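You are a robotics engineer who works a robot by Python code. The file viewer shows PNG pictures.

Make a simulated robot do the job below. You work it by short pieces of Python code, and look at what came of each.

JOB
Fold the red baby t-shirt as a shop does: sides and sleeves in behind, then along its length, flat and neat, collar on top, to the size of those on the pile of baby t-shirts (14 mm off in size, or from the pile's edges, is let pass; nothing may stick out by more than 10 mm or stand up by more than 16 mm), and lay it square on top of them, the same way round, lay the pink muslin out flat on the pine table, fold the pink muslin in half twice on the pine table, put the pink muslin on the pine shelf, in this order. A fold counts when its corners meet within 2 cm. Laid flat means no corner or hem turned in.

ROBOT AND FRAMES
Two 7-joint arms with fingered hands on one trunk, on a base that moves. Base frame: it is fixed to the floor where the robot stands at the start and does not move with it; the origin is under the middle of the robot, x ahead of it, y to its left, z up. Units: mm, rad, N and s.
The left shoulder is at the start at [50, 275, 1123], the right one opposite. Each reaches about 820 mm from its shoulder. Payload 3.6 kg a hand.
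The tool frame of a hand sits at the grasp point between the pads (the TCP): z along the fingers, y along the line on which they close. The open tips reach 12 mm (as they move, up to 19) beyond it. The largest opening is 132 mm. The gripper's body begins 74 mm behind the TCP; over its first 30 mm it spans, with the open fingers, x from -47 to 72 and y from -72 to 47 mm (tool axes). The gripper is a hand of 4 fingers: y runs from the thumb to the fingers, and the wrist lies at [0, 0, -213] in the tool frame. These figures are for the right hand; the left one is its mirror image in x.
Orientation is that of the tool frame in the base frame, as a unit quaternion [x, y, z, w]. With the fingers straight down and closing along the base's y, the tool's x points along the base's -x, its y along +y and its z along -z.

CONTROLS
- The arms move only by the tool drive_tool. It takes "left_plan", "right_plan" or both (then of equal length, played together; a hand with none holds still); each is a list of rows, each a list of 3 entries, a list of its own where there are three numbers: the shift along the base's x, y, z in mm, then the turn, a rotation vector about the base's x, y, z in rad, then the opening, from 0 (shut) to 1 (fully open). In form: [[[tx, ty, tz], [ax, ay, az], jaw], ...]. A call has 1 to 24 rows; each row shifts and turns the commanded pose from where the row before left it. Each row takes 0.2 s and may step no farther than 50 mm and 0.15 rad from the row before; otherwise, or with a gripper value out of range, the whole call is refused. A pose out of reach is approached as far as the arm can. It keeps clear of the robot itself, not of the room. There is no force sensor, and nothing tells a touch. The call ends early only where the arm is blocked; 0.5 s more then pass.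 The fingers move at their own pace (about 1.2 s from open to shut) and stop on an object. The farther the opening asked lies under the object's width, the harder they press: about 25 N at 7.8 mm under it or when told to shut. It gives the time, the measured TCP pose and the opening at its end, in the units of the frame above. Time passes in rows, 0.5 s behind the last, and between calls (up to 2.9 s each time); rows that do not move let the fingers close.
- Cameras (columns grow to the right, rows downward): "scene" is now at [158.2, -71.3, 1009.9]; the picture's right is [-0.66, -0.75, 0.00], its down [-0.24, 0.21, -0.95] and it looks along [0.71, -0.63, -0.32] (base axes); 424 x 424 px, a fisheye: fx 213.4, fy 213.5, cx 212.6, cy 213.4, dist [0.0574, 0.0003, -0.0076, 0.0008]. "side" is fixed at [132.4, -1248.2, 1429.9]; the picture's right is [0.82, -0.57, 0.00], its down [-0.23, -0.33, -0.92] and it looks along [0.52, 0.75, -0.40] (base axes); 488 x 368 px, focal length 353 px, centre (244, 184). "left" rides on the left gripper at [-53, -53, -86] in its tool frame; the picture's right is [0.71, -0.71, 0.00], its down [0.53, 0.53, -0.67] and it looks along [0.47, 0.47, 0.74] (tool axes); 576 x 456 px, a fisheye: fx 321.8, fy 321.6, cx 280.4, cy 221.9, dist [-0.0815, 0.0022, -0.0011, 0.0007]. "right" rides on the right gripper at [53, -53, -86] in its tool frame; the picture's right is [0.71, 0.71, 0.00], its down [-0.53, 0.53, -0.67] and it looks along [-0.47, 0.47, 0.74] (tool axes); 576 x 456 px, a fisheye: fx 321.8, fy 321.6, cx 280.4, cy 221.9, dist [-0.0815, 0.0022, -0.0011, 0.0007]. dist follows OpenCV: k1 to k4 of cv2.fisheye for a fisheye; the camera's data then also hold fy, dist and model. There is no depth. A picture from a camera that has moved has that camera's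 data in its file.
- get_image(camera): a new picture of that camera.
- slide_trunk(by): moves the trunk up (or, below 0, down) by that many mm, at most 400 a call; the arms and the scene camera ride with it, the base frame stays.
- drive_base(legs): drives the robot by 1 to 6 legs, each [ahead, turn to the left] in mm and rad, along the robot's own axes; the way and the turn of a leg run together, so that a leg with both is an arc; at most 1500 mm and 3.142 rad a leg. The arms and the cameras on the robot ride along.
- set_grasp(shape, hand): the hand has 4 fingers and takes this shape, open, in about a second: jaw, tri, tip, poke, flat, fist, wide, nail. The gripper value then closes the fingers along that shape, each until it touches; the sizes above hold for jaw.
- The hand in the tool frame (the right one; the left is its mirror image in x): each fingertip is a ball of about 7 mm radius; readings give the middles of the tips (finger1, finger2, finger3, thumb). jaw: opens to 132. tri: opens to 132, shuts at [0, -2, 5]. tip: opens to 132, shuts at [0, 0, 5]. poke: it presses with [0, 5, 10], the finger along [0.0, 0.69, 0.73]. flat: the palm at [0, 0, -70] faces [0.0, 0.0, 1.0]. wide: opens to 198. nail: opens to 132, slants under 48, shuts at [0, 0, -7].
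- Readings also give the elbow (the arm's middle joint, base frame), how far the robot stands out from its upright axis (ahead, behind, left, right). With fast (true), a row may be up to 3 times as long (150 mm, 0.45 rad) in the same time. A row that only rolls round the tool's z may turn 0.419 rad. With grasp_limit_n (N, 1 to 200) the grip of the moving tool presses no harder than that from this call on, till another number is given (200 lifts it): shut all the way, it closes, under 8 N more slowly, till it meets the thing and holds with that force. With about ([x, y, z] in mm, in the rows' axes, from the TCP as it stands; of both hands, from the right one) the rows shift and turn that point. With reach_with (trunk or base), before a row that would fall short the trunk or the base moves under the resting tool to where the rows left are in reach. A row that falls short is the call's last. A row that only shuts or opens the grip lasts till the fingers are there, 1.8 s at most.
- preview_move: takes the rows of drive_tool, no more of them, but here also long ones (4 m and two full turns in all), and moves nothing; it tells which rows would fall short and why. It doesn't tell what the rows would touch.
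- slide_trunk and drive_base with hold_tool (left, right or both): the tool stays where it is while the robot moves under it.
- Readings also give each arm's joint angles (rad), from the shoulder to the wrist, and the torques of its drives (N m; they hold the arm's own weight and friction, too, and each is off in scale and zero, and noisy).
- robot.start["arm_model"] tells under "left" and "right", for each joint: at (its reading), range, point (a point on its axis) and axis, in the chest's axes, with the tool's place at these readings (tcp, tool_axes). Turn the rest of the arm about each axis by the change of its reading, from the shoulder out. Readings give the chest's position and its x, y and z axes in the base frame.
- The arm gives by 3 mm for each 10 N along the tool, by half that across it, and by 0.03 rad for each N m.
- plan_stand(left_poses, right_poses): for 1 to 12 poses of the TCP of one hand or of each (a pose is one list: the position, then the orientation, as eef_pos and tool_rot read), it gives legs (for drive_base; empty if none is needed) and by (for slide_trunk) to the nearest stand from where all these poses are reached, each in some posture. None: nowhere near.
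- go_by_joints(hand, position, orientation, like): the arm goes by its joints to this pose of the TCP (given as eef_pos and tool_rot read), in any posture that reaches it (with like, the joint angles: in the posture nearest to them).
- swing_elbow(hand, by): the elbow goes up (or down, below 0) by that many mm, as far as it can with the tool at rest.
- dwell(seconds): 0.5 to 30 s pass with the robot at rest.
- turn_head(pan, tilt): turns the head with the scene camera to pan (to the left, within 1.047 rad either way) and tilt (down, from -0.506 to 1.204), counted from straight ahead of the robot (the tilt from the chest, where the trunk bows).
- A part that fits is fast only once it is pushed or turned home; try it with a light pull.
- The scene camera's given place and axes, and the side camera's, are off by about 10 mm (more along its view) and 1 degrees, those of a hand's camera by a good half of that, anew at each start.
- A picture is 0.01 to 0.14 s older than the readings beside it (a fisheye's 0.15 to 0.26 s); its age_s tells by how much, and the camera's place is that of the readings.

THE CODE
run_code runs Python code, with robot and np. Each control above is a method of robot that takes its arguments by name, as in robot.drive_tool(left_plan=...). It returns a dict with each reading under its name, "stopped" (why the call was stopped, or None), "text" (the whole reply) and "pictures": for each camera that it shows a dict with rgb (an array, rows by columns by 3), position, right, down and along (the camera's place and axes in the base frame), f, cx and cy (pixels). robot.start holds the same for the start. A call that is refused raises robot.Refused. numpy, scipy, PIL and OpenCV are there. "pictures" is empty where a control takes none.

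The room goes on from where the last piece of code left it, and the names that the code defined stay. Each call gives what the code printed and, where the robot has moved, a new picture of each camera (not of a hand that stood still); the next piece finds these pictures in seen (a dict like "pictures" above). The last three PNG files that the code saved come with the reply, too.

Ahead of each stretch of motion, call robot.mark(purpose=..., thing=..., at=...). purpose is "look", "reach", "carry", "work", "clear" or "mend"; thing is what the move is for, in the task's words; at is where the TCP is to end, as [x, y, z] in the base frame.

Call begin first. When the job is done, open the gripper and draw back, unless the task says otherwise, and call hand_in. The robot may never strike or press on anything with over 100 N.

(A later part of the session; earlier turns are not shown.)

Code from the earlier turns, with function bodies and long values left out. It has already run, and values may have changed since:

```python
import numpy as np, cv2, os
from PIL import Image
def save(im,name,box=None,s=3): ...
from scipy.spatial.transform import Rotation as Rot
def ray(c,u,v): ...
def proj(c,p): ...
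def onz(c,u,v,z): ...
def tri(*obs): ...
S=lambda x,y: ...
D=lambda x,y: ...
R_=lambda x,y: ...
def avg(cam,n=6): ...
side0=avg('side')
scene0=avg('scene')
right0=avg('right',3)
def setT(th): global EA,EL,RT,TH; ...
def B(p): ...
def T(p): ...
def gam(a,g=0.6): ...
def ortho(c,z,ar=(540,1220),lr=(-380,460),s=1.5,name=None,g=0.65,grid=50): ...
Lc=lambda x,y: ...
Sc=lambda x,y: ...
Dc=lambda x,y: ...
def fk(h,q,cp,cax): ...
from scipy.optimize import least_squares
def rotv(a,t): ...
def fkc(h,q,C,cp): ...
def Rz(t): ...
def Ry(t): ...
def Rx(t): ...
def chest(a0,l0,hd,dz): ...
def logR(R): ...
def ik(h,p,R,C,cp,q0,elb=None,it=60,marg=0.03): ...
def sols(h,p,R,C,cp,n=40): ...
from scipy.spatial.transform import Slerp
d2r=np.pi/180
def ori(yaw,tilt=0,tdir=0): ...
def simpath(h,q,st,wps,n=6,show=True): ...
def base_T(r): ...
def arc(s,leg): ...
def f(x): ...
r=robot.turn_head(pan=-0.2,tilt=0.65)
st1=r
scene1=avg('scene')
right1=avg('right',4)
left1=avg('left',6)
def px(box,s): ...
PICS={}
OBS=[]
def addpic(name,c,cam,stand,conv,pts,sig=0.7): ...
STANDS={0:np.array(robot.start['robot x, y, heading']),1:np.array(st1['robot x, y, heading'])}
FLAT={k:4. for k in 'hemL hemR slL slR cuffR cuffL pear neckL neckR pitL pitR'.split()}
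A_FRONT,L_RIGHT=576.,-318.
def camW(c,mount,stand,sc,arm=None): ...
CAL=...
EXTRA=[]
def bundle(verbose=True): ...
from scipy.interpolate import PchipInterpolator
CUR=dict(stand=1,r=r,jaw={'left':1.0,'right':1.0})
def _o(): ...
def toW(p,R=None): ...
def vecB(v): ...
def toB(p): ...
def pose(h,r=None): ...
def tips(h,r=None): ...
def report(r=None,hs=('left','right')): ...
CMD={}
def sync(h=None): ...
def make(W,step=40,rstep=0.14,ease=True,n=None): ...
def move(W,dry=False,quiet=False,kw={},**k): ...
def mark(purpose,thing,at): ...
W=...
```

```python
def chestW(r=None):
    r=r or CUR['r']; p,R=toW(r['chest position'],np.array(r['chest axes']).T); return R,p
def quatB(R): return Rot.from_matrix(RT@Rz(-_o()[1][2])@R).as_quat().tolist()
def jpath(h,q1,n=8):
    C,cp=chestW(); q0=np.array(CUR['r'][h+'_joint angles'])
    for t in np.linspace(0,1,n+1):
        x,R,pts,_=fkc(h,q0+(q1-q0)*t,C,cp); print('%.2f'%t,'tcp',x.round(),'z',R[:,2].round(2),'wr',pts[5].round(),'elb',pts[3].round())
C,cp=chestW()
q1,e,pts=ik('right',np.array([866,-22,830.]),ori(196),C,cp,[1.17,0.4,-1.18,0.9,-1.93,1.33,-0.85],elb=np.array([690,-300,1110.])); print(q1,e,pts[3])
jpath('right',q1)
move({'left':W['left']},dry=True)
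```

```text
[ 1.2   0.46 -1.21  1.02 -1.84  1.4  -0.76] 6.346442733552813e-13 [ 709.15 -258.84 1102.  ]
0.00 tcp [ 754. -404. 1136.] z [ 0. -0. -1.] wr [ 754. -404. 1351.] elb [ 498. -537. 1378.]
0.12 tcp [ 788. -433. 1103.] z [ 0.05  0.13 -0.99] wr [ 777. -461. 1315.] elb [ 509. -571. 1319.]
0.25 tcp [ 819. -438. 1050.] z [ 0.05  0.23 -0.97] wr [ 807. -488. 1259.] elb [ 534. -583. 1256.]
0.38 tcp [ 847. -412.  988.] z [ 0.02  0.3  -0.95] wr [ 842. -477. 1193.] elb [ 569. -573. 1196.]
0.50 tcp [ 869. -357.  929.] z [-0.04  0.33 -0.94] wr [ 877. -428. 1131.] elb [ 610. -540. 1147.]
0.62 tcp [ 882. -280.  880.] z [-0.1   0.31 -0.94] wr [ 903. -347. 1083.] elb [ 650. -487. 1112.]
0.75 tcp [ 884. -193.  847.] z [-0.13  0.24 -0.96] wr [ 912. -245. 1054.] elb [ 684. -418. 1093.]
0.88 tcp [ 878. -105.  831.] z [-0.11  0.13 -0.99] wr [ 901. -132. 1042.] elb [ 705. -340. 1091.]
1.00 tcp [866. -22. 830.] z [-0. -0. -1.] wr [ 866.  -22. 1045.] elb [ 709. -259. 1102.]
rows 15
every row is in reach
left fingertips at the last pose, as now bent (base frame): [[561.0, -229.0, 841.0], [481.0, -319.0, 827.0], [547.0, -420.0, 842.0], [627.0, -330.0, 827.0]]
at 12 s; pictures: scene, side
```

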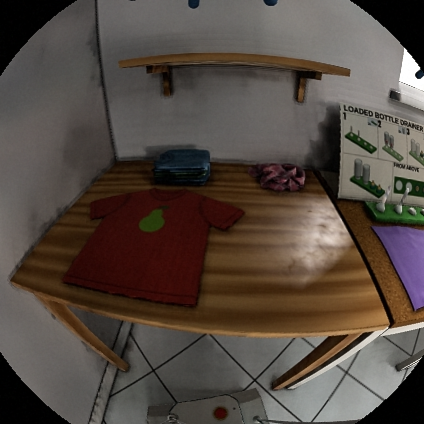

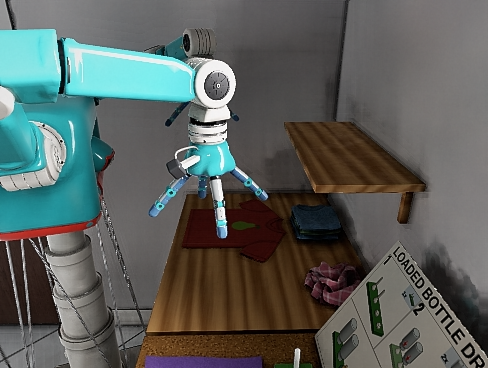

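```python
g=np.array([795,-70,890.])
q1,e,pts=ik('right',g,ori(190),C,cp,q1,elb=np.array([680,-350,1120.])); print(q1,e,pts[3]); jpath('right',q1,4)
mark('reach','red baby t-shirt',[866,-22,830])
r=robot.go_by_joints(hand='right',position=toB(g).tolist(),orientation=quatB(ori(190)),like=q1.tolist()); CUR['r']=r; sync('right'); report()
W={'left':[([680,40,1020],ori(65),0.7),([650,50,900],ori(100),0.4),([638,50,830],ori(120),0.28)],
   'right':[([825,-50,868],ori(192),0.7),([852,-32,845],ori(195),0.4),([866,-22,830],ori(196),0.28)]}
move(W,dry=True)
```

```text
[ 1.11  0.72 -1.1   1.63 -1.85  1.58 -0.37] 7.538855050399812e-13 [ 711.03 -347.2  1111.54]
0.00 tcp [ 754. -404. 1136.] z [ 0. -0. -1.] wr [ 754. -404. 1351.] elb [ 498. -537. 1378.]
0.25 tcp [ 782. -422. 1057.] z [-0.01  0.14 -0.99] wr [ 784. -453. 1269.] elb [ 525. -582. 1275.]
0.50 tcp [ 809. -351.  966.] z [-0.09  0.21 -0.97] wr [ 827. -395. 1176.] elb [ 589. -560. 1179.]
0.75 tcp [ 817. -218.  907.] z [-0.13  0.14 -0.98] wr [ 844. -249. 1118.] elb [ 662. -475. 1120.]
1.00 tcp [795. -70. 890.] z [-0. -0. -1.] wr [ 795.  -70. 1105.] elb [ 711. -347. 1112.]
t 15.7 stopped None
left tcp [ 702.6   22.3 1170.6] z [-0.    0.01 -1.  ] y [-0.3   0.95  0.01] w 131.7 elb [ 541.  252. 1318.] q [ 1.94  0.28 -1.14  1.2  -1.3   1.79 -0.2 ]
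    tips [[0.7, 73.5, 5.1], [0.2, -72.3, 4.7]] tq [12.93  5.38  4.44 -2.17 -0.05 -0.04  0.01]
right tcp [795.5 -69.7 889.7] z [-0. -0. -1.] y [ 0.17 -0.99  0.  ] w 131.7 elb [ 711. -346. 1111.] q [ 1.11  0.72 -1.09  1.62 -1.85  1.58 -0.37]
    tips [[-0.4, 72.1, 4.8], [-0.1, -73.0, 4.5]] tq [14.01  4.61  6.63  1.35  0.11  0.14 -0.02]
rows 15
every row is in reach
left fingertips at the last pose, as now bent (base frame): [[561.0, -229.0, 841.0], [481.0, -319.0, 827.0], [547.0, -420.0, 842.0], [627.0, -330.0, 827.0]]
right fingertips at the last pose, as now bent (base frame): [[794.0, -542.0, 840.0], [680.0, -581.0, 825.0], [611.0, -482.0, 839.0], [725.0, -443.0, 825.0]]
at 16 s; pictures: scene, right, side
```

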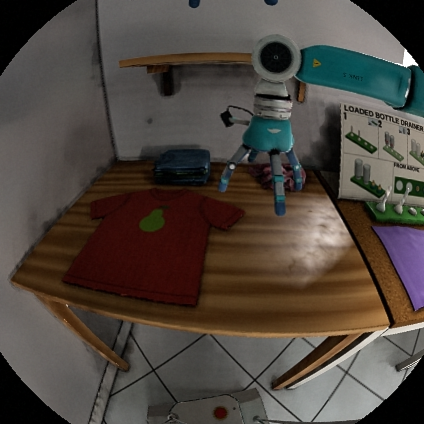

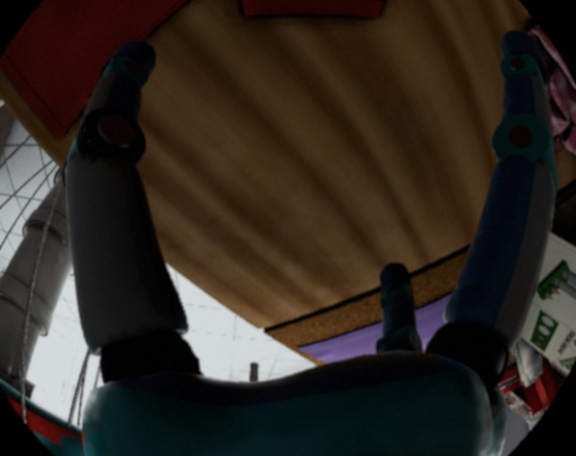

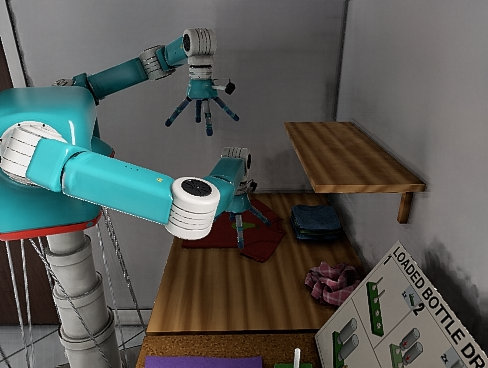

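```python
right2=avg('right',4); scene2=avg('scene',3); st2=CUR['r']
mark('reach','red baby t-shirt',[638,50,812])
W={'left':[([680,40,1020],ori(65),0.7),([650,50,900],ori(100),0.4),([638,50,812],ori(120),0.28)],
   'right':[([825,-50,865],ori(192),0.7),([852,-32,835],ori(195),0.4),([866,-22,812],ori(196),0.28)]}
r=move(W); st3=r
right3=avg('right',5); left3=avg('left',6); scene3=avg('scene',4); side3=avg('side',3)
save(gam(left3['rgb'],0.55),'a.png',None,2.5); save(gam(right3['rgb'],0.55),'b.png',None,2.5); save(gam(scene3['rgb']),'c.png',(40,120,340,350),5)
```

```text
t 19.8 stopped None
left tcp [637.8  49.7 814.4] z [ 0. -0. -1.] y [-0.87 -0.5  -0.  ] w 36.3 elb [ 543.  304. 1132.] q [ 1.39  0.27 -1.62  1.58 -1.79  1.23  1.84]
    tips [[-0.2, 24.4, 4.0], [-0.8, -24.9, 5.4]] tq [12.23  2.56  4.98 -0.02 -0.05 -0.02  0.01]
right tcp [865.3 -22.6 812.4] z [ 0.  0. -1.] y [ 0.28 -0.96 -0.  ] w 36.9 elb [ 703. -256. 1088.] q [ 1.16  0.43 -1.17  0.99 -1.9   1.39 -0.79]
    tips [[-0.4, 25.4, 5.7], [-0.1, -25.1, 4.9]] tq [15.15  3.97  5.53  1.19  0.07  0.05 -0.02]
at 20 s; pictures: scene, right, left, side, a.png, b.png, c.png
```

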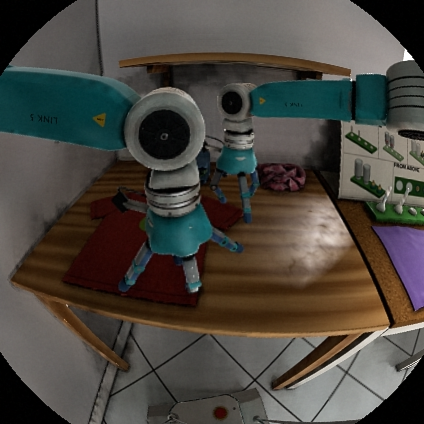

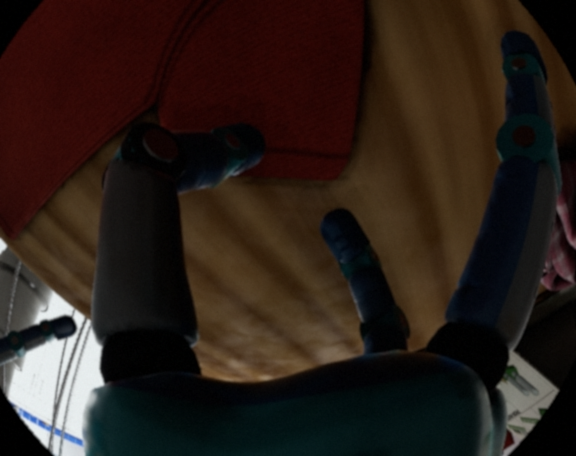

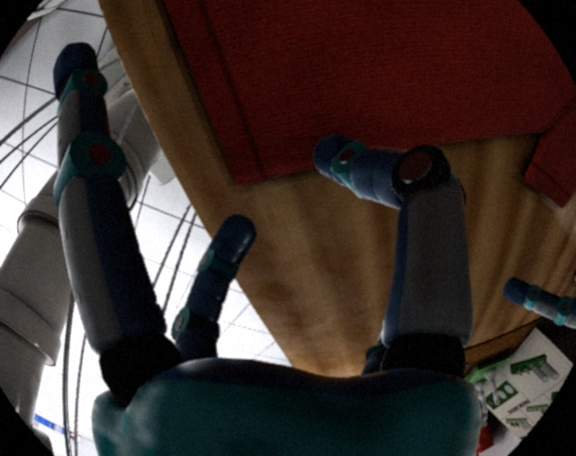

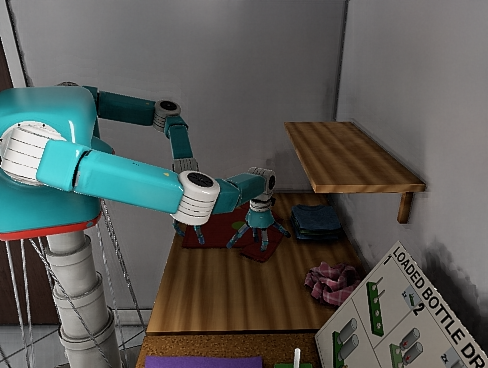

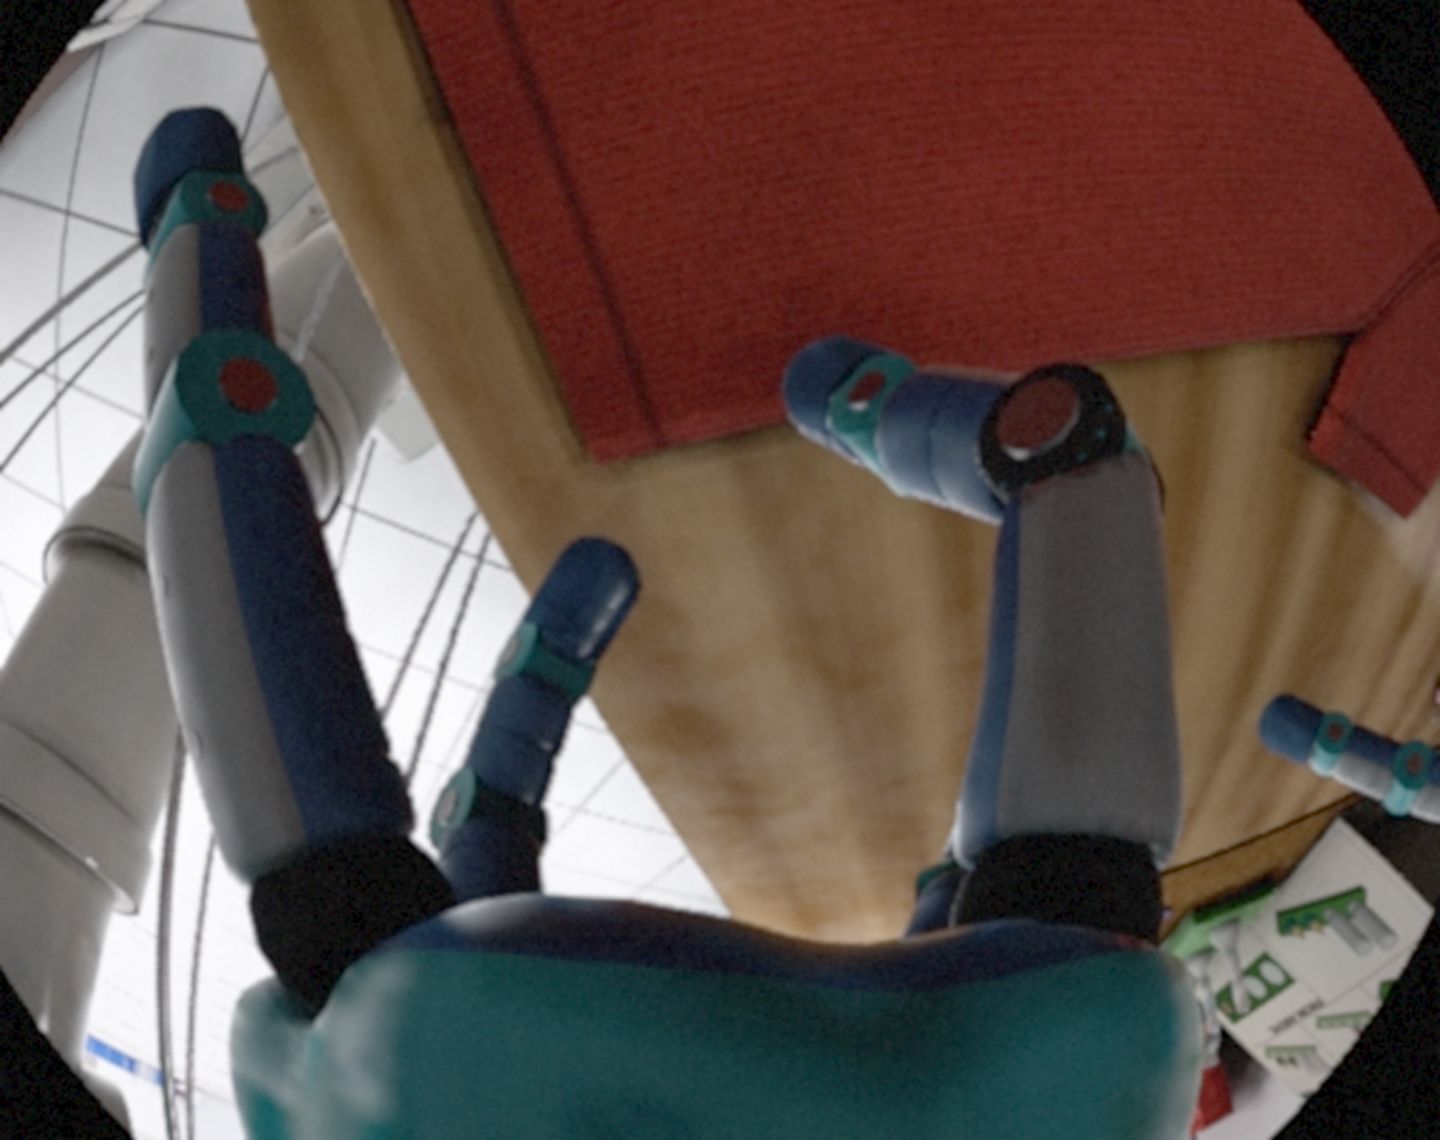

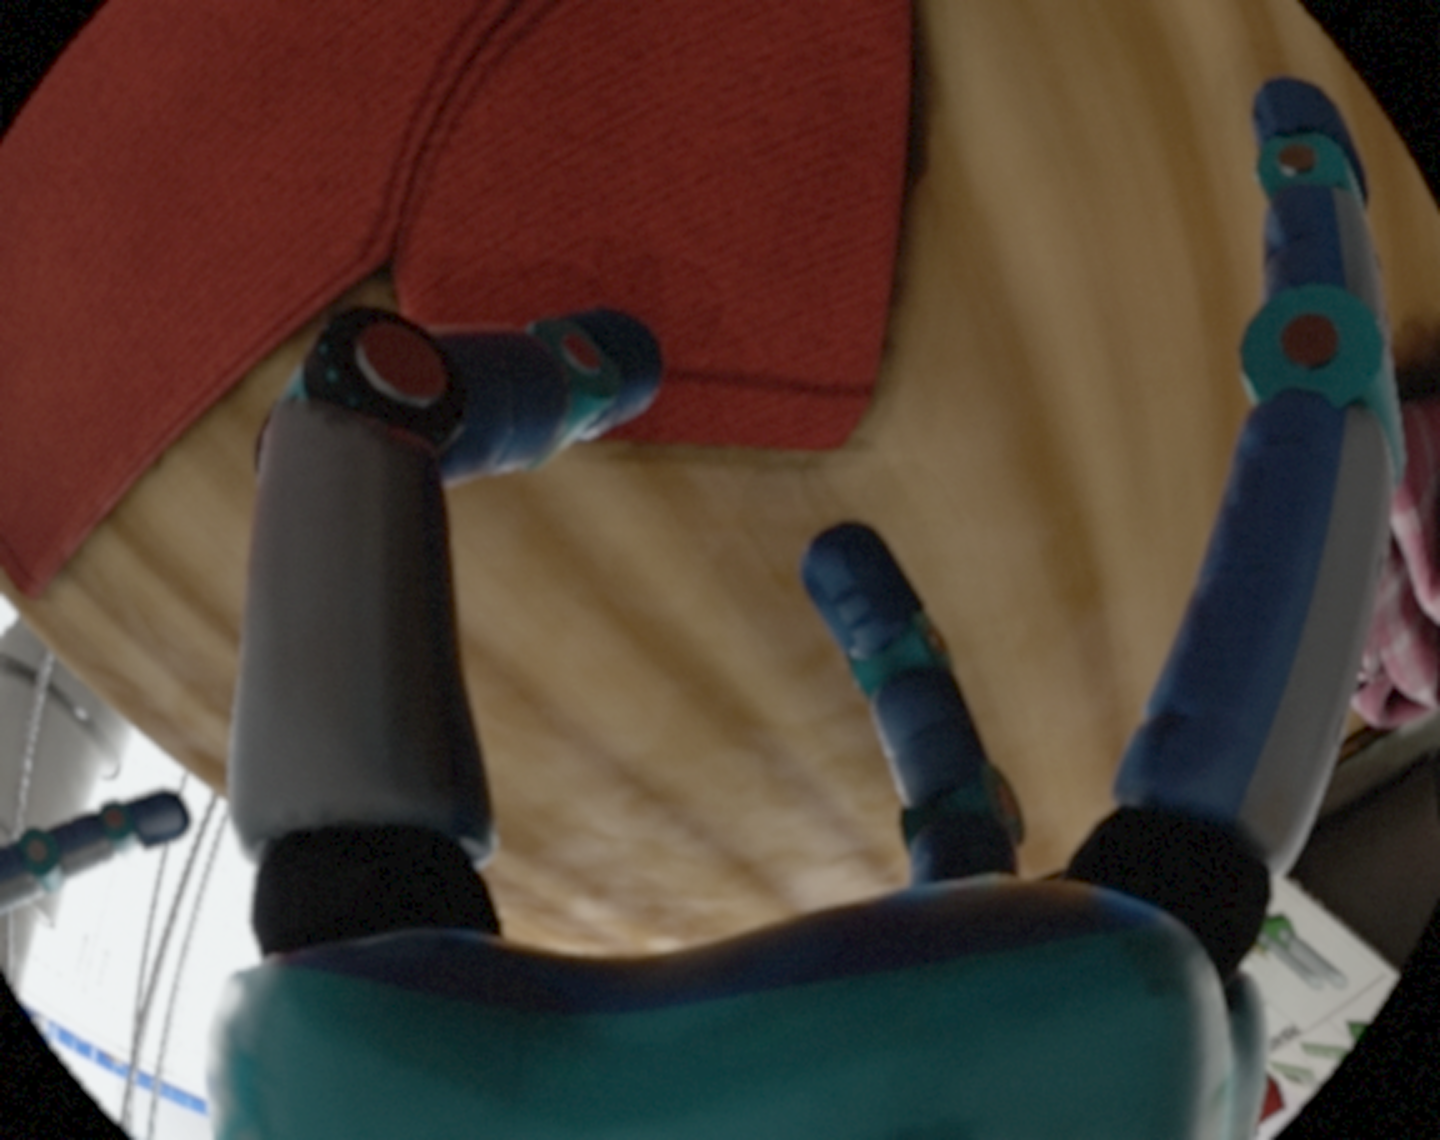

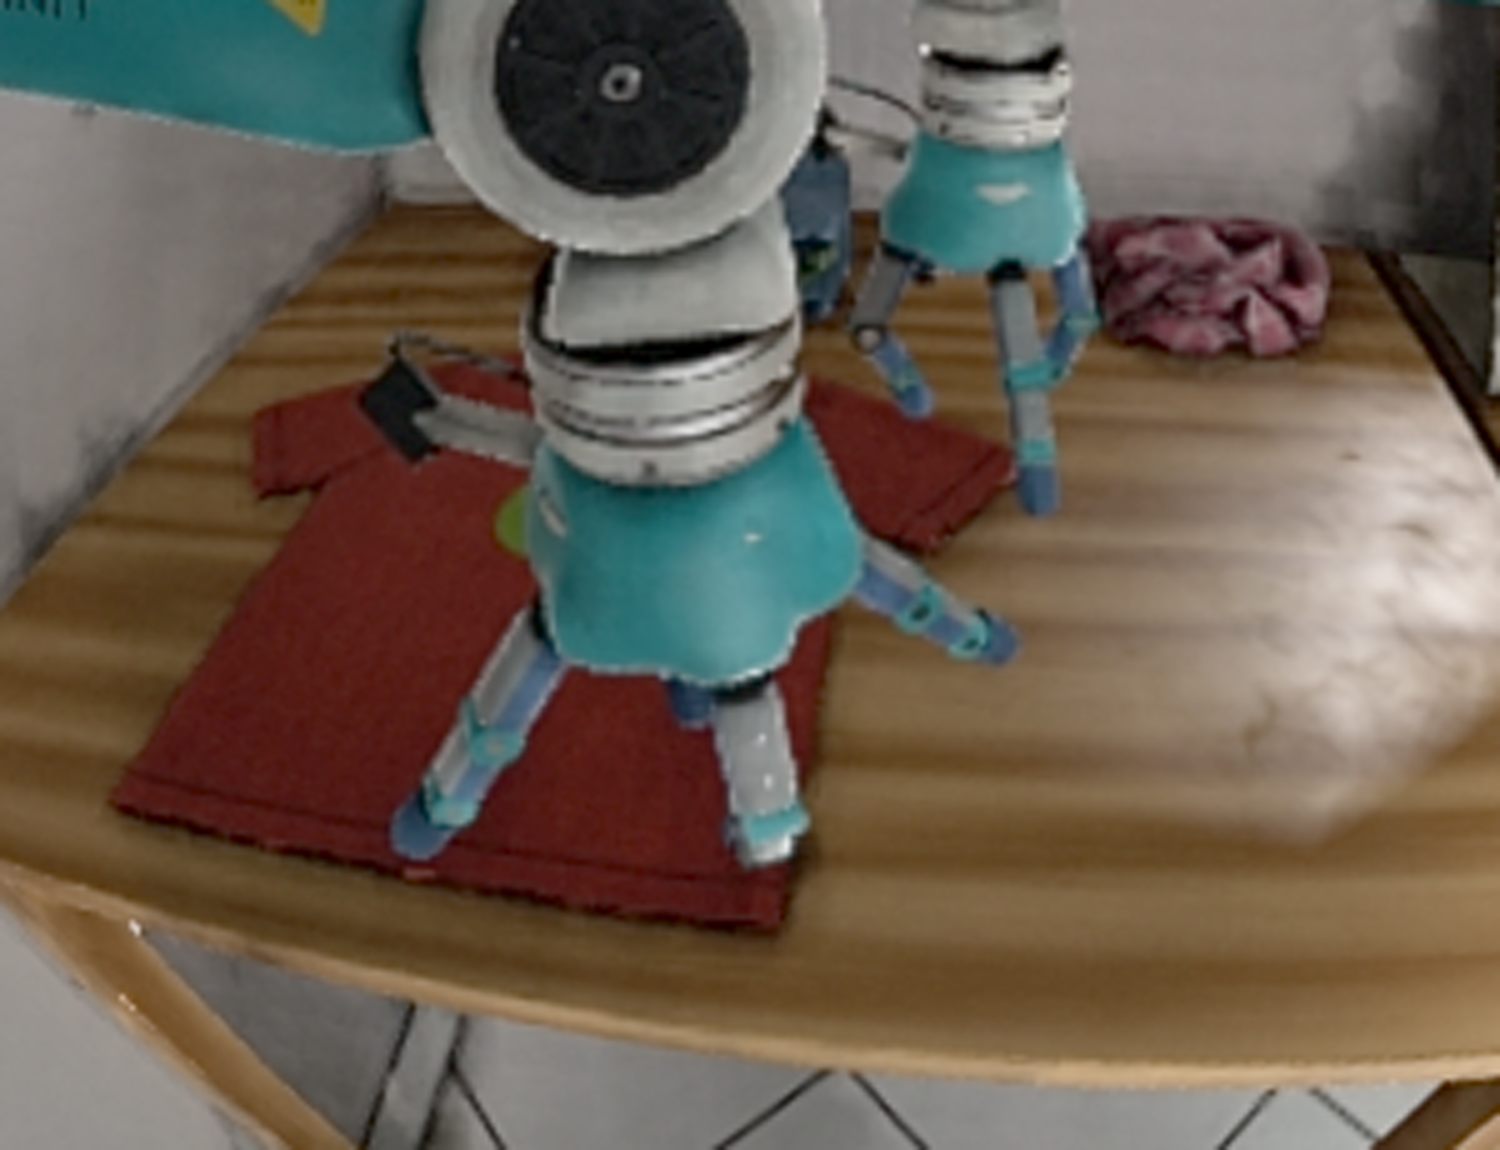

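```python
addpic('left3',left3,'left',1,px((0,0),2.5),dict(hemR=(598,463),pitR=(1360,331),cuffR=(1308,442),slR=(1408,517)),1.0)
addpic('right3',right3,'right',1,px((0,0),2.5),dict(slR=(855,445),pitR=(390,266),hemR=(34,597)),1.2)
addpic('right2',right2,'right',1,px((0,0),1),dict(hemR=(60,137),cuffR=(244,16),slR=(381,17),tFR=(264,328)),1.2)
TIPOBS=[]
def tipB(r,h,i): return np.array(r[h+'_eef_pos'])+Rot.from_quat(r[h+'_tool_rot']).apply(r[h+'_fingertips'][i])
def addtip(pic,r,h,i,uv,sig): TIPOBS.append((pic,tipB(r,h,i),h,np.array(uv),sig))
c25=px((0,0),2.5)
addtip('left3',st3,'left',3,c25(833,385),2); addtip('left3',st3,'left',1,c25(597,577),2); addtip('left3',st3,'left',0,c25(190,152),3)
addtip('right3',st3,'right',3,c25(612,358),2); addtip('right3',st3,'right',1,c25(845,562),2); addtip('right3',st3,'right',0,c25(1292,113),3)
addtip('left1',st1,'left',3,px((0,0),3)(1302,228),2.5); addtip('left1',st1,'left',1,(181,278),2); addtip('right1',st1,'right',1,(394,276),2)
c5=px((40,120),5)
addtip('scene1',st3,'left',0,c5(418,833),2); addtip('scene1',st3,'left',2,c5(1000,642),2); addtip('scene1',st3,'right',3,c5(918,402),1.2); addtip('scene1',st3,'right',2,c5(1040,495),1.5)
def tipres(pt=None):
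    o=[]
    for n,pb,h,uv,sg in TIPOBS:
        pc=PICS[n]
        if pc['cam']==h: o.append((proj(camW(pc['c'],CAL['mount'][h],-1,None),T(pb))-uv)/sg)
        elif pc['cam']!='side': o.append((proj(camW(pc['c'],CAL['mount'][pc['cam']],-1,None),T(pb))-uv)/sg)
    return np.concatenate(o)
print(tipres().reshape(-1,2).T)
EXTRA.append(tipres); bundle(); print(tipres().reshape(-1,2).T)
for k,v in CAL['pts'].items(): print(k,v)
for k,v in CAL['arm'].items(): print(k,v[:3],np.degrees(v[3:]))
sync(); report()
```

```text
[[-5.88 -2.67 -1.24 -3.98 -1.43  3.6  -2.42 -1.4  -2.07  0.09 -1.02 -0.08 -0.62]
 [ 2.73  1.51  2.42 10.21  8.53  6.06  3.05  1.17  7.05  0.73  0.76 -2.09 -0.87]]
cost 58.402714357567376 n 72 tab [ 759.57 1172.33  441.14]
scene [ -2.25  -0.9  -17.56] [-0.16  0.77  0.01]
side [-10.58   4.5   23.85] [-0.26  0.28  0.  ]
left [-0.13  5.01 -3.48] [-0.08 -0.1   0.29]
right [-5.98  7.96  3.08] [ 0.31  0.22 -0.23]
stand 0 [-4.93  8.8 ] 0.6
stand 1 [-4.31  8.31] 0.45
  big scene1 tBL [ 1.84 -0.42]
[[-1.89  0.18  0.18 -0.2   0.49  1.11  0.55  0.36 -0.66  0.32 -0.88  0.02 -0.5 ]
 [-0.11 -0.37 -0.3   0.43 -0.36  1.3   0.91  0.23 -0.21  1.46  1.44 -1.2  -0.05]]
cuffL [798.71 334.08 765.18]
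cuffR [798.35  -7.01 764.76]
hemL [610.14 295.45 762.94]
hemR [610.    30.09 764.53]
neckL [962.51 213.28 762.05]
neckR [960.15 111.12 763.98]
pear [801.66 163.12 764.22]
pitL [808.38 298.11 764.09]
pitR [814.22  27.81 764.01]
shFL [ 955.86  259.66 1118.66]
shFR [ 956.69 -272.93 1119.  ]
slL [867.34 378.56 764.15]
slR [874.07 -54.18 762.97]
scene0 [0.   0.15 0.1 ] [-0.01 -0.01 -0.01]
right0 [-0.06 -0.87 -0.22] [-0.07  0.02  0.19]
scene1 [ 0.18 -0.3   0.07] [-0.01  0.   -0.03]
right1 [-0.88 -0.59 -1.52] [-0.05  0.38  0.12]
left1 [ 0.71 -0.92  1.85] [ 0.06 -0.02 -0.09]
left3 [ 1.71  0.04 -0.32] [-0.03 -0.14  0.08]
right3 [-0.98  2.33  0.05] [0.12 0.13 0.12]
right2 [-1.78  1.38 -0.69] [ 0.04  0.27 -0.16]
t 19.8 stopped None
left tcp [636.4  49.8 814.4] z [ 0. -0. -1.] y [-0.87 -0.5  -0.  ] w 36.3 elb [ 541.  304. 1132.] q [ 1.39  0.27 -1.62  1.58 -1.79  1.23  1.84]
    tips [[-0.2, 24.4, 4.0], [-0.8, -24.9, 5.4]] tq [12.23  2.56  4.98 -0.02 -0.05 -0.02  0.01]
right tcp [864.  -22.3 812.4] z [ 0.  0. -1.] y [ 0.28 -0.96 -0.  ] w 36.9 elb [ 702. -256. 1088.] q [ 1.16  0.43 -1.17  0.99 -1.9   1.39 -0.79]
    tips [[-0.4, 25.4, 5.7], [-0.1, -25.1, 4.9]] tq [15.15  3.97  5.53  1.19  0.07  0.05 -0.02]
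at 20 s; pictures: none, as the robot has not moved
```

```python
def force(h,r,r0):
    C,cp=chestW(r); x,R,pts,axs=fkc(h,np.array(r[h+'_joint angles']),C,cp)
    J=np.cross(axs,x-pts)/1000; dt=np.array(r[h+'_joint torques'])-np.array(r0[h+'_joint torques'])
    return -np.linalg.lstsq(J,dt,rcond=None)[0]
mark('reach','red baby t-shirt',[638,51.5,772])
ra=move({'left':[([638,51.5,781],ori(120),0.28)],'right':[([864.5,-19.8,781],ori(196),0.28)]},step=14)
rb=move({'left':[([638,51.5,773],None,None)],'right':[([864.5,-19.8,773],None,None)]},step=4)
for h in ('left','right'): print(force(h,rb,ra))
def hands(g=0.55,n=3,box=(120,40,460,330),s=2.6,name='a.png',hs=('left','right')):
    out=[]
    for h in hs:
        c=avg(h,n); LAST[h]=c; a=gam(c['rgb'],g)[box[1]:box[3],box[0]:box[2]]; out.append(cv2.resize(a,None,fx=s,fy=s,interpolation=cv2.INTER_CUBIC))
    Image.fromarray(np.hstack(out)).save(name)
LAST={}
hands()
```

```text
t 21.1 stopped None
left tcp [637.   51.4 780.7] z [-0.  0. -1.] y [-0.86 -0.51  0.  ] w 36.3 elb [ 537.  297. 1111.] q [ 1.33  0.23 -1.66  1.5  -1.83  1.18  1.82]
    tips [[-0.2, 24.4, 4.0], [-0.8, -24.9, 5.4]] tq [12.    1.95  4.72  0.28 -0.09 -0.05  0.09]
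right tcp [864.7 -19.7 780.6] z [ 0.  0. -1.] y [ 0.27 -0.96  0.  ] w 36.9 elb [ 694. -240. 1075.] q [ 1.13  0.36 -1.19  0.87 -1.91  1.32 -0.83]
    tips [[-0.4, 25.4, 5.7], [-0.1, -25.1, 4.9]] tq [14.9   3.59  4.85  1.02  0.09  0.05  0.05]
t 22.0 stopped None
left tcp [637.2  51.6 773. ] z [ 0. -0. -1.] y [-0.86 -0.51 -0.  ] w 36.6 elb [ 536.  296. 1106.] q [ 1.32  0.22 -1.67  1.48 -1.84  1.17  1.81]
    tips [[-0.2, 24.4, 4.0], [-0.8, -24.9, 5.4]] tq [11.58  2.01  4.12  0.4  -0.02  0.04  0.07]
right tcp [864.6 -19.7 775.8] z [ 0. -0. -1.] y [ 0.27 -0.96  0.  ] w 38.4 elb [ 692. -238. 1072.] q [ 1.13  0.35 -1.19  0.85 -1.91  1.31 -0.84]
    tips [[-0.4, 25.4, 5.7], [-0.1, -25.1, 4.9]] tq [12.88  2.41  3.77  1.03  0.09 -0.18  0.  ]
[ 0.72 -0.53  0.79]
[-0.09 -1.4   5.01]
at 23 s; pictures: scene, right, left, side, a.png
```

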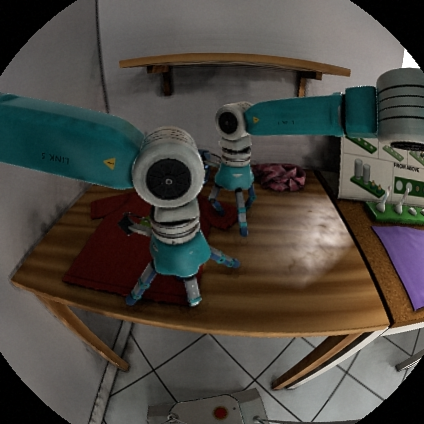

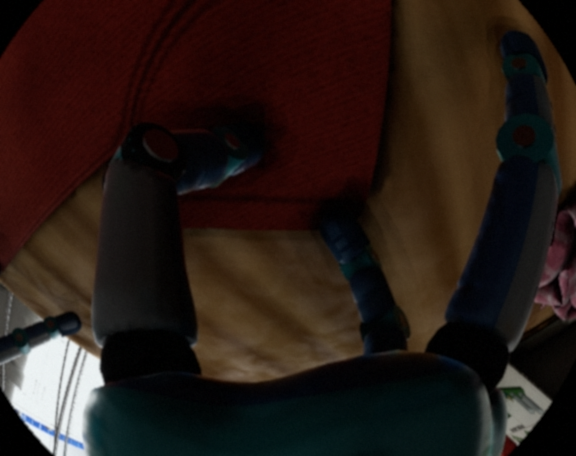

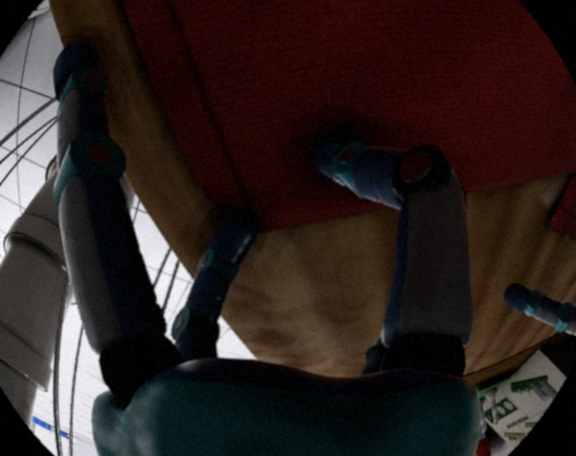

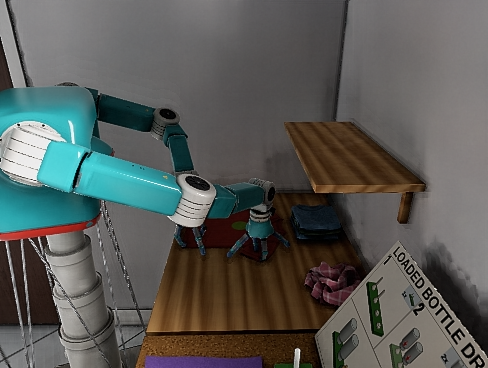

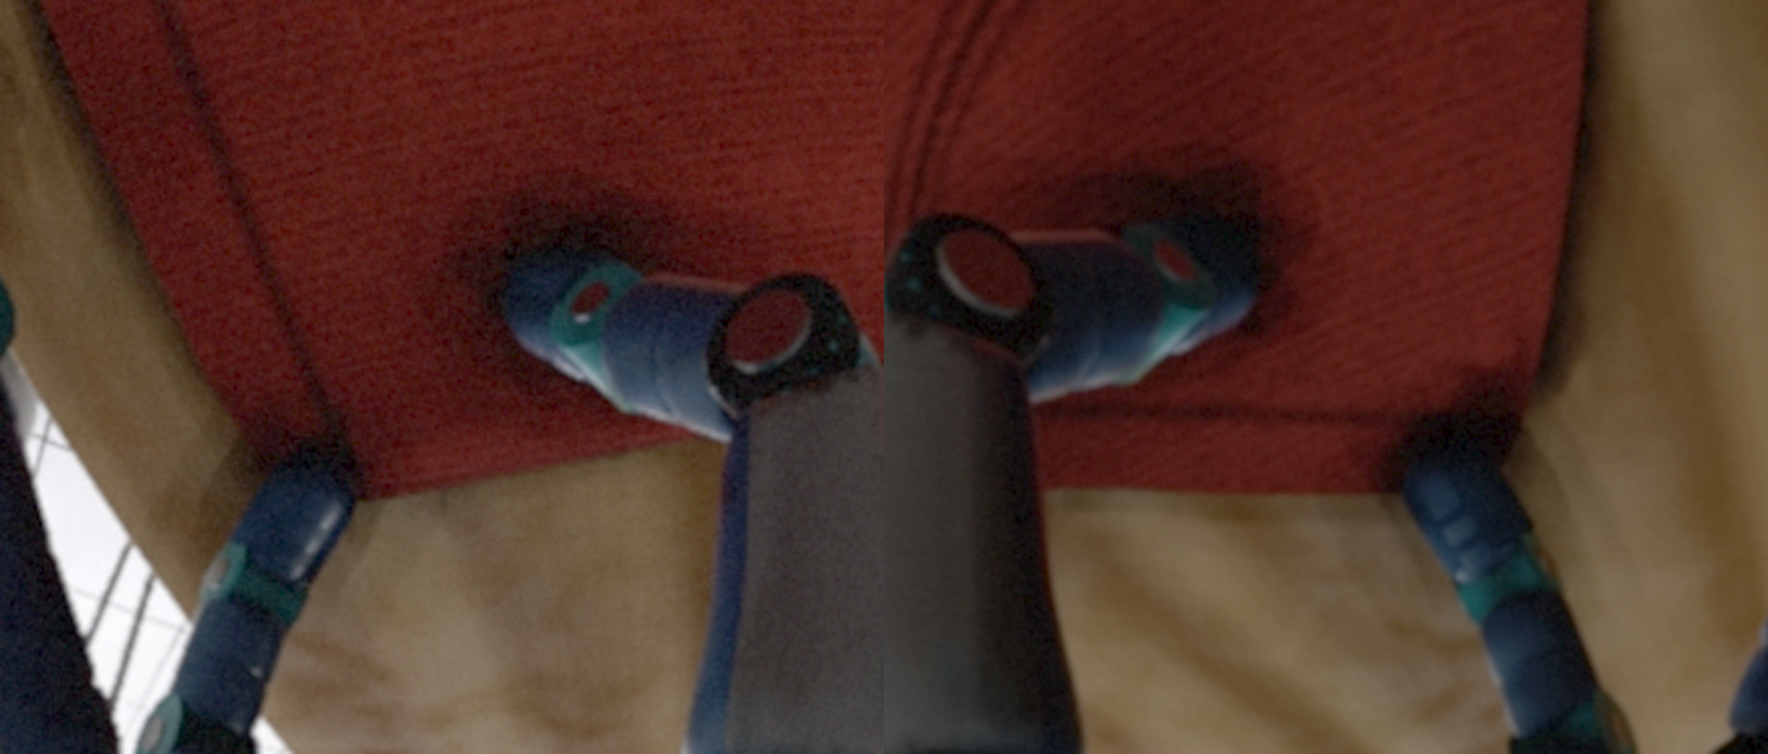

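```python
rc=move({'left':[([638,51.5,770],None,None)]},n=1); print(force('left',rc,ra))
def pinch(hs,shift=14,n=8,dz=0,inner='thumb',to=0.0):
    W={}
    for h in hs:
        p,R=CMD[h]; s=(-1 if (inner[h] if isinstance(inner,dict) else inner)=='thumb' else 1); y=R[:,1].copy(); y[2]=0
        W[h]=[(p+s*shift*y+[0,0,dz],None,to)]
    rows,path=make(W,n=n,ease=False)
    for h in hs: rows[h]+= [[[0,0,0],[0,0,0],to]]*2
    r=robot.drive_tool(**{h+'_plan':rr for h,rr in rows.items()}); CUR['r']=r
    for h in hs: CMD[h]=path[h][-1][:2]; CUR['jaw'][h]=to
    report(r,hs); return r
rd=pinch(('left','right'))
hands()
```

```text
t 23.7 stopped None
left tcp [637.1  51.4 772.4] z [ 0. -0. -1.] y [-0.86 -0.51 -0.  ] w 38.1 elb [ 535.  295. 1105.] q [ 1.32  0.22 -1.67  1.48 -1.84  1.17  1.82]
    tips [[-0.2, 24.4, 4.0], [-0.8, -24.9, 5.4]] tq [ 9.66  1.74  2.92  0.13  0.02 -0.14  0.07]
[0.48 0.16 6.51]
t 25.9 stopped None
left tcp [648.4  57.6 770.8] z [ 0. -0. -1.] y [-0.86 -0.51 -0.  ] w 11.1 elb [ 536.  296. 1105.] q [ 1.32  0.22 -1.66  1.44 -1.82  1.17  1.77]
    tips [[0.4, 5.2, 1.5], [0.5, -7.8, 2.7]] tq [11.2   2.31  3.77 -0.55 -0.23 -0.02  0.02]
right tcp [860.7  -6.3 774.3] z [ 0.  0. -1.] y [ 0.27 -0.96 -0.  ] w 9.9 elb [ 689. -224. 1072.] q [ 1.14  0.31 -1.2   0.81 -1.91  1.31 -0.84]
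    tips [[0.4, 3.9, 1.4], [-0.7, -7.4, 2.3]] tq [13.75  1.75  4.32  0.71  0.22 -0.12 -0.01]
at 26 s; pictures: scene, right, left, side, a.png
```

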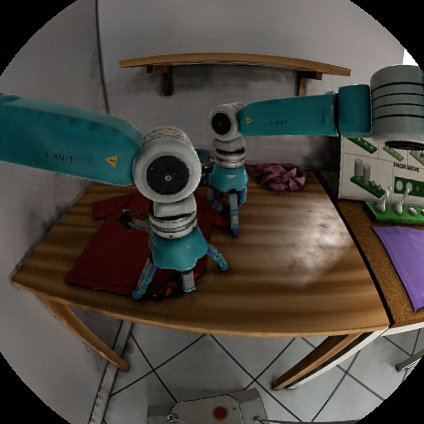

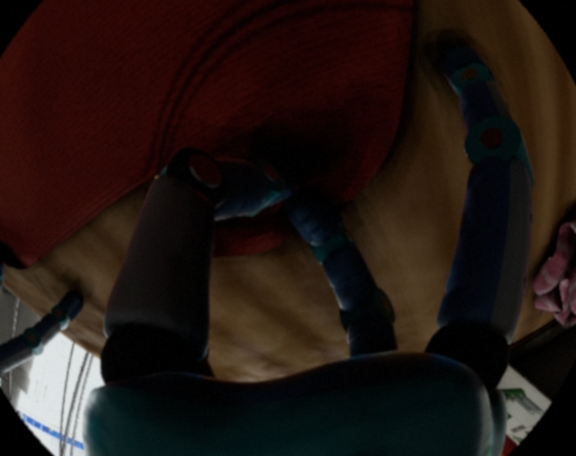

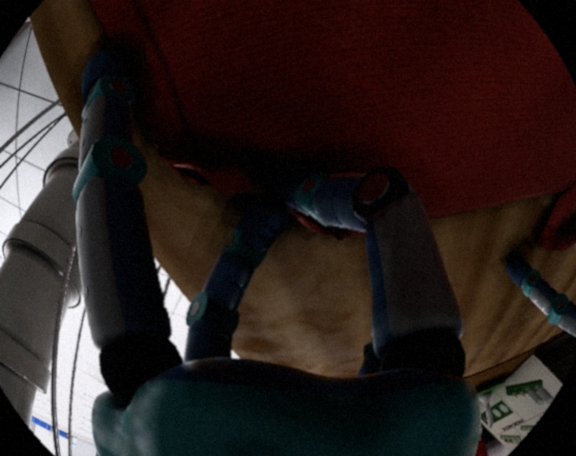

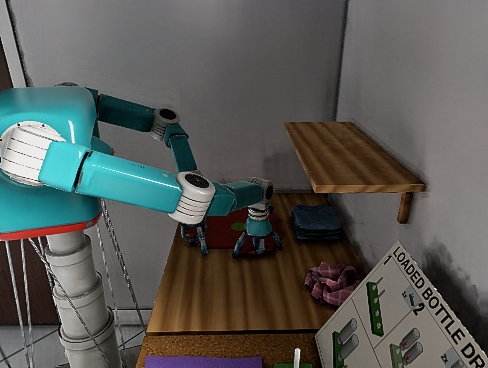

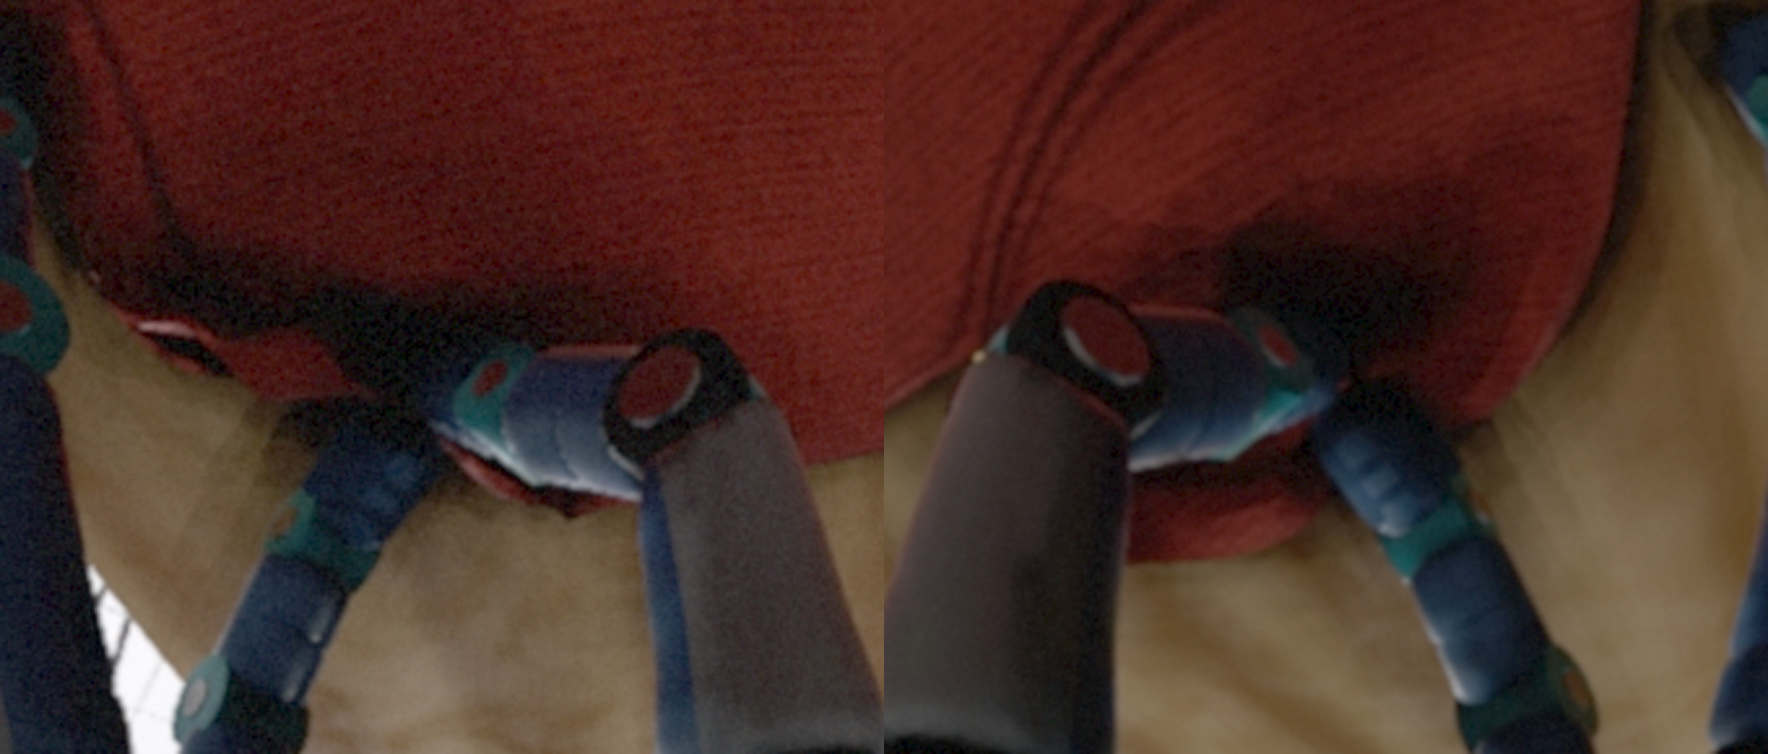

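```python
for h in ('left','right'): print(CUR['r'][h+'_fingertips'])
mark('work','red baby t-shirt',[590,55,1120])
r=move({'left':[([650,62,840],None,None)],'right':[([858,-4,850],None,None)]},step=20)
for h in ('left','right'): print(CUR['r'][h+'_fingertips'])
hands(g=0.45)
```

```text
[[-81.3, -0.3, 2.2], [0.4, 5.2, 1.5], [76.1, -0.3, 4.6], [0.5, -7.8, 2.7]]
[[75.3, 0.1, 3.5], [0.4, 3.9, 1.4], [-75.0, 0.2, 3.9], [-0.7, -7.4, 2.3]]
t 27.6 stopped None
left tcp [648.8  61.6 840.4] z [ 0.  0. -1.] y [-0.86 -0.51  0.  ] w 10.8 elb [ 542.  314. 1147.] q [ 1.42  0.31 -1.58  1.59 -1.74  1.26  1.81]
    tips [[0.4, 5.2, 1.5], [0.5, -7.8, 2.7]] tq [12.59  2.23  5.01 -0.74 -0.01 -0.02  0.02]
right tcp [857.6  -3.7 849.5] z [ 0.  0. -1.] y [ 0.27 -0.96 -0.  ] w 9.6 elb [ 708. -249. 1107.] q [ 1.22  0.43 -1.17  1.04 -1.86  1.45 -0.72]
    tips [[0.4, 3.9, 1.4], [-0.1, -8.4, 4.0]] tq [15.62  3.27  5.55  0.64  0.11  0.16 -0.03]
[[-81.8, 0.2, 1.5], [0.4, 5.2, 1.5], [74.7, -0.4, 4.1], [0.5, -7.8, 2.7]]
[[75.3, 0.1, 3.5], [0.4, 3.9, 1.4], [-75.0, 0.2, 3.9], [-0.1, -8.4, 4.0]]
at 28 s; pictures: scene, right, left, side, a.png
```

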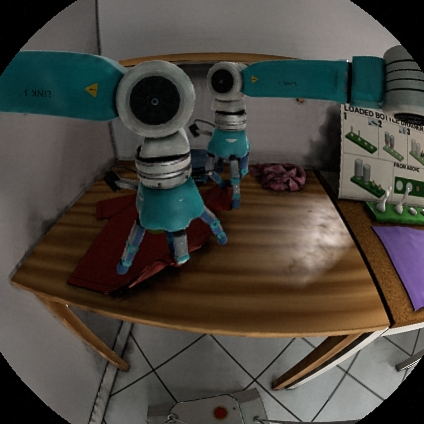

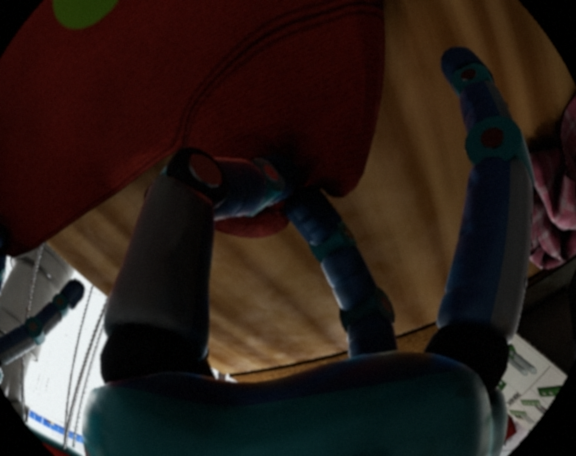

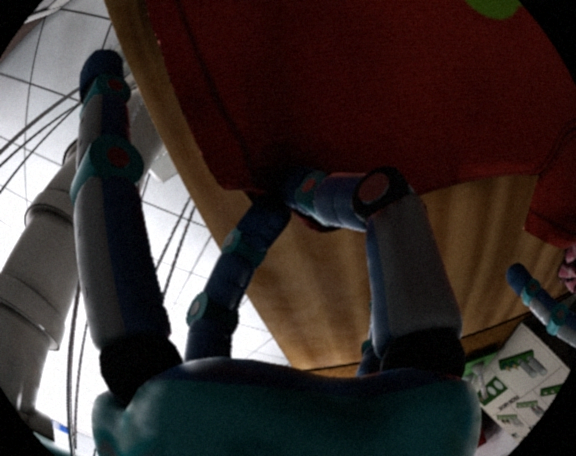

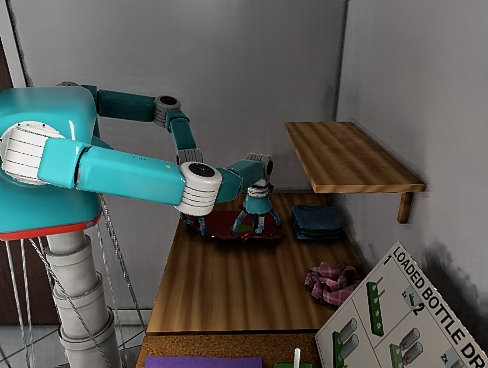

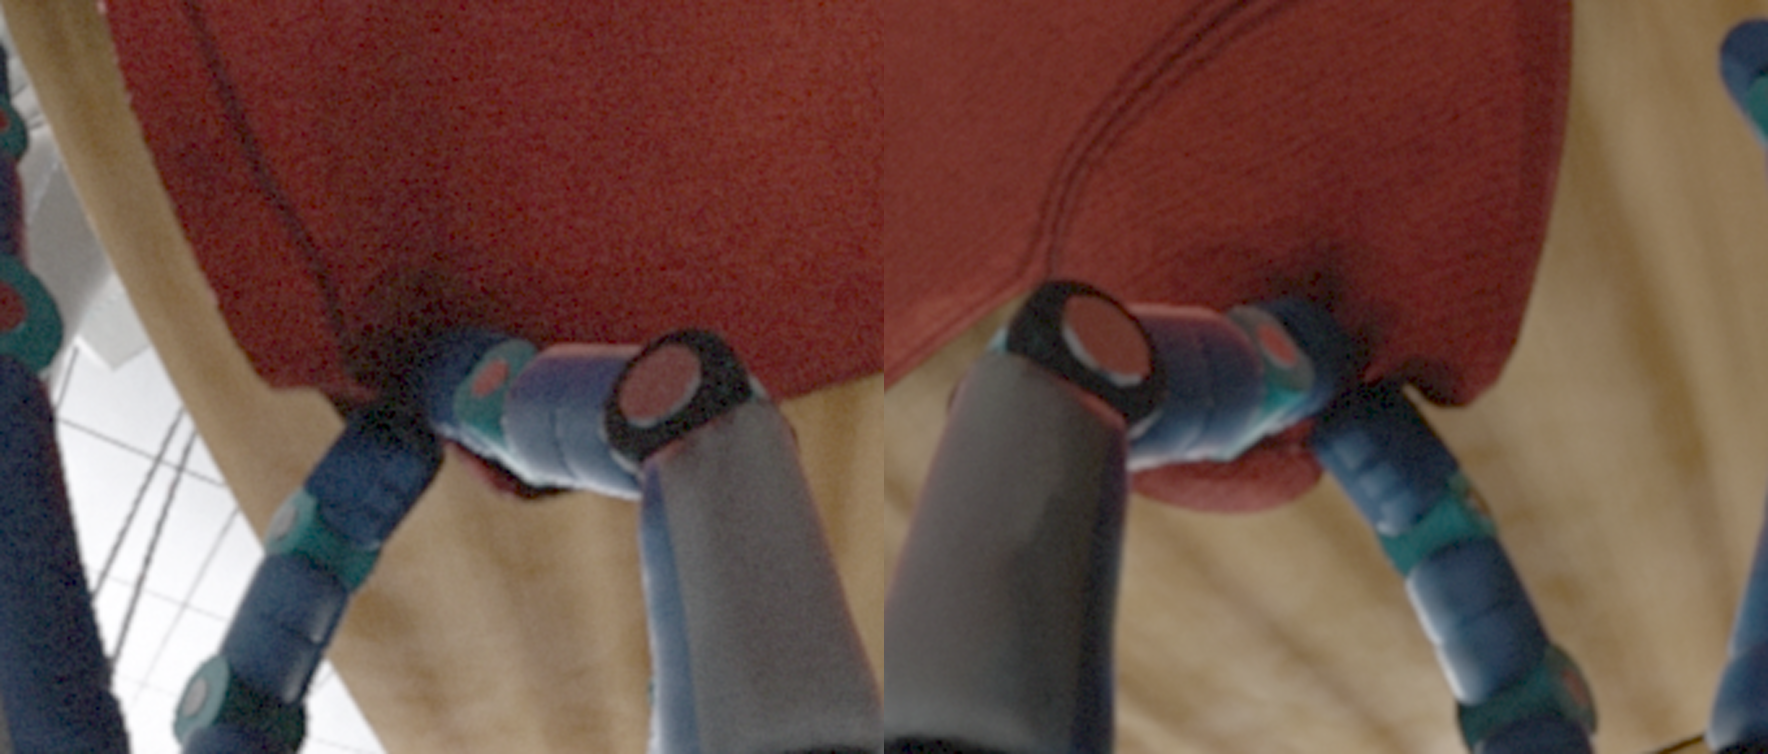

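```python
def pair(pL,phi,beta,ax=209,lat=65):
    e=np.array([np.cos(phi*d2r),np.sin(phi*d2r),0]); rt=np.array([e[1],-e[0],0])
    return np.array(pL,float)+ax*e+lat*(np.cos(beta*d2r)*rt+np.sin(beta*d2r)*np.array([0,0,1.]))
K=[([655,85,950],-5,55),([655,85,1060],-22,82),([635,55,1105],-58,90),([605,31,1108],-90,90)]
W={'left':[(p,ori(120+ph),None) for p,ph,b in K],'right':[(pair(p,ph,b),ori(196+ph),None) for p,ph,b in K]}
for w in W['right']: print(w[0].round())
move(W,dry=True,step=32,rstep=0.11)
```

```text
[ 860.   30. 1003.]
[ 845.   -2. 1124.]
[ 746. -122. 1170.]
[ 605. -178. 1173.]
rows 21
every row is in reach
left fingertips at the last pose, as now bent (base frame): [[600.0, -328.0, 1107.0], [517.0, -317.0, 1107.0], [442.0, -317.0, 1103.0], [516.0, -330.0, 1105.0]]
right fingertips at the last pose, as now bent (base frame): [[377.0, -566.0, 1169.0], [397.0, -494.0, 1171.0], [424.0, -424.0, 1168.0], [408.0, -497.0, 1168.0]]
at 31 s; pictures: scene, side
```

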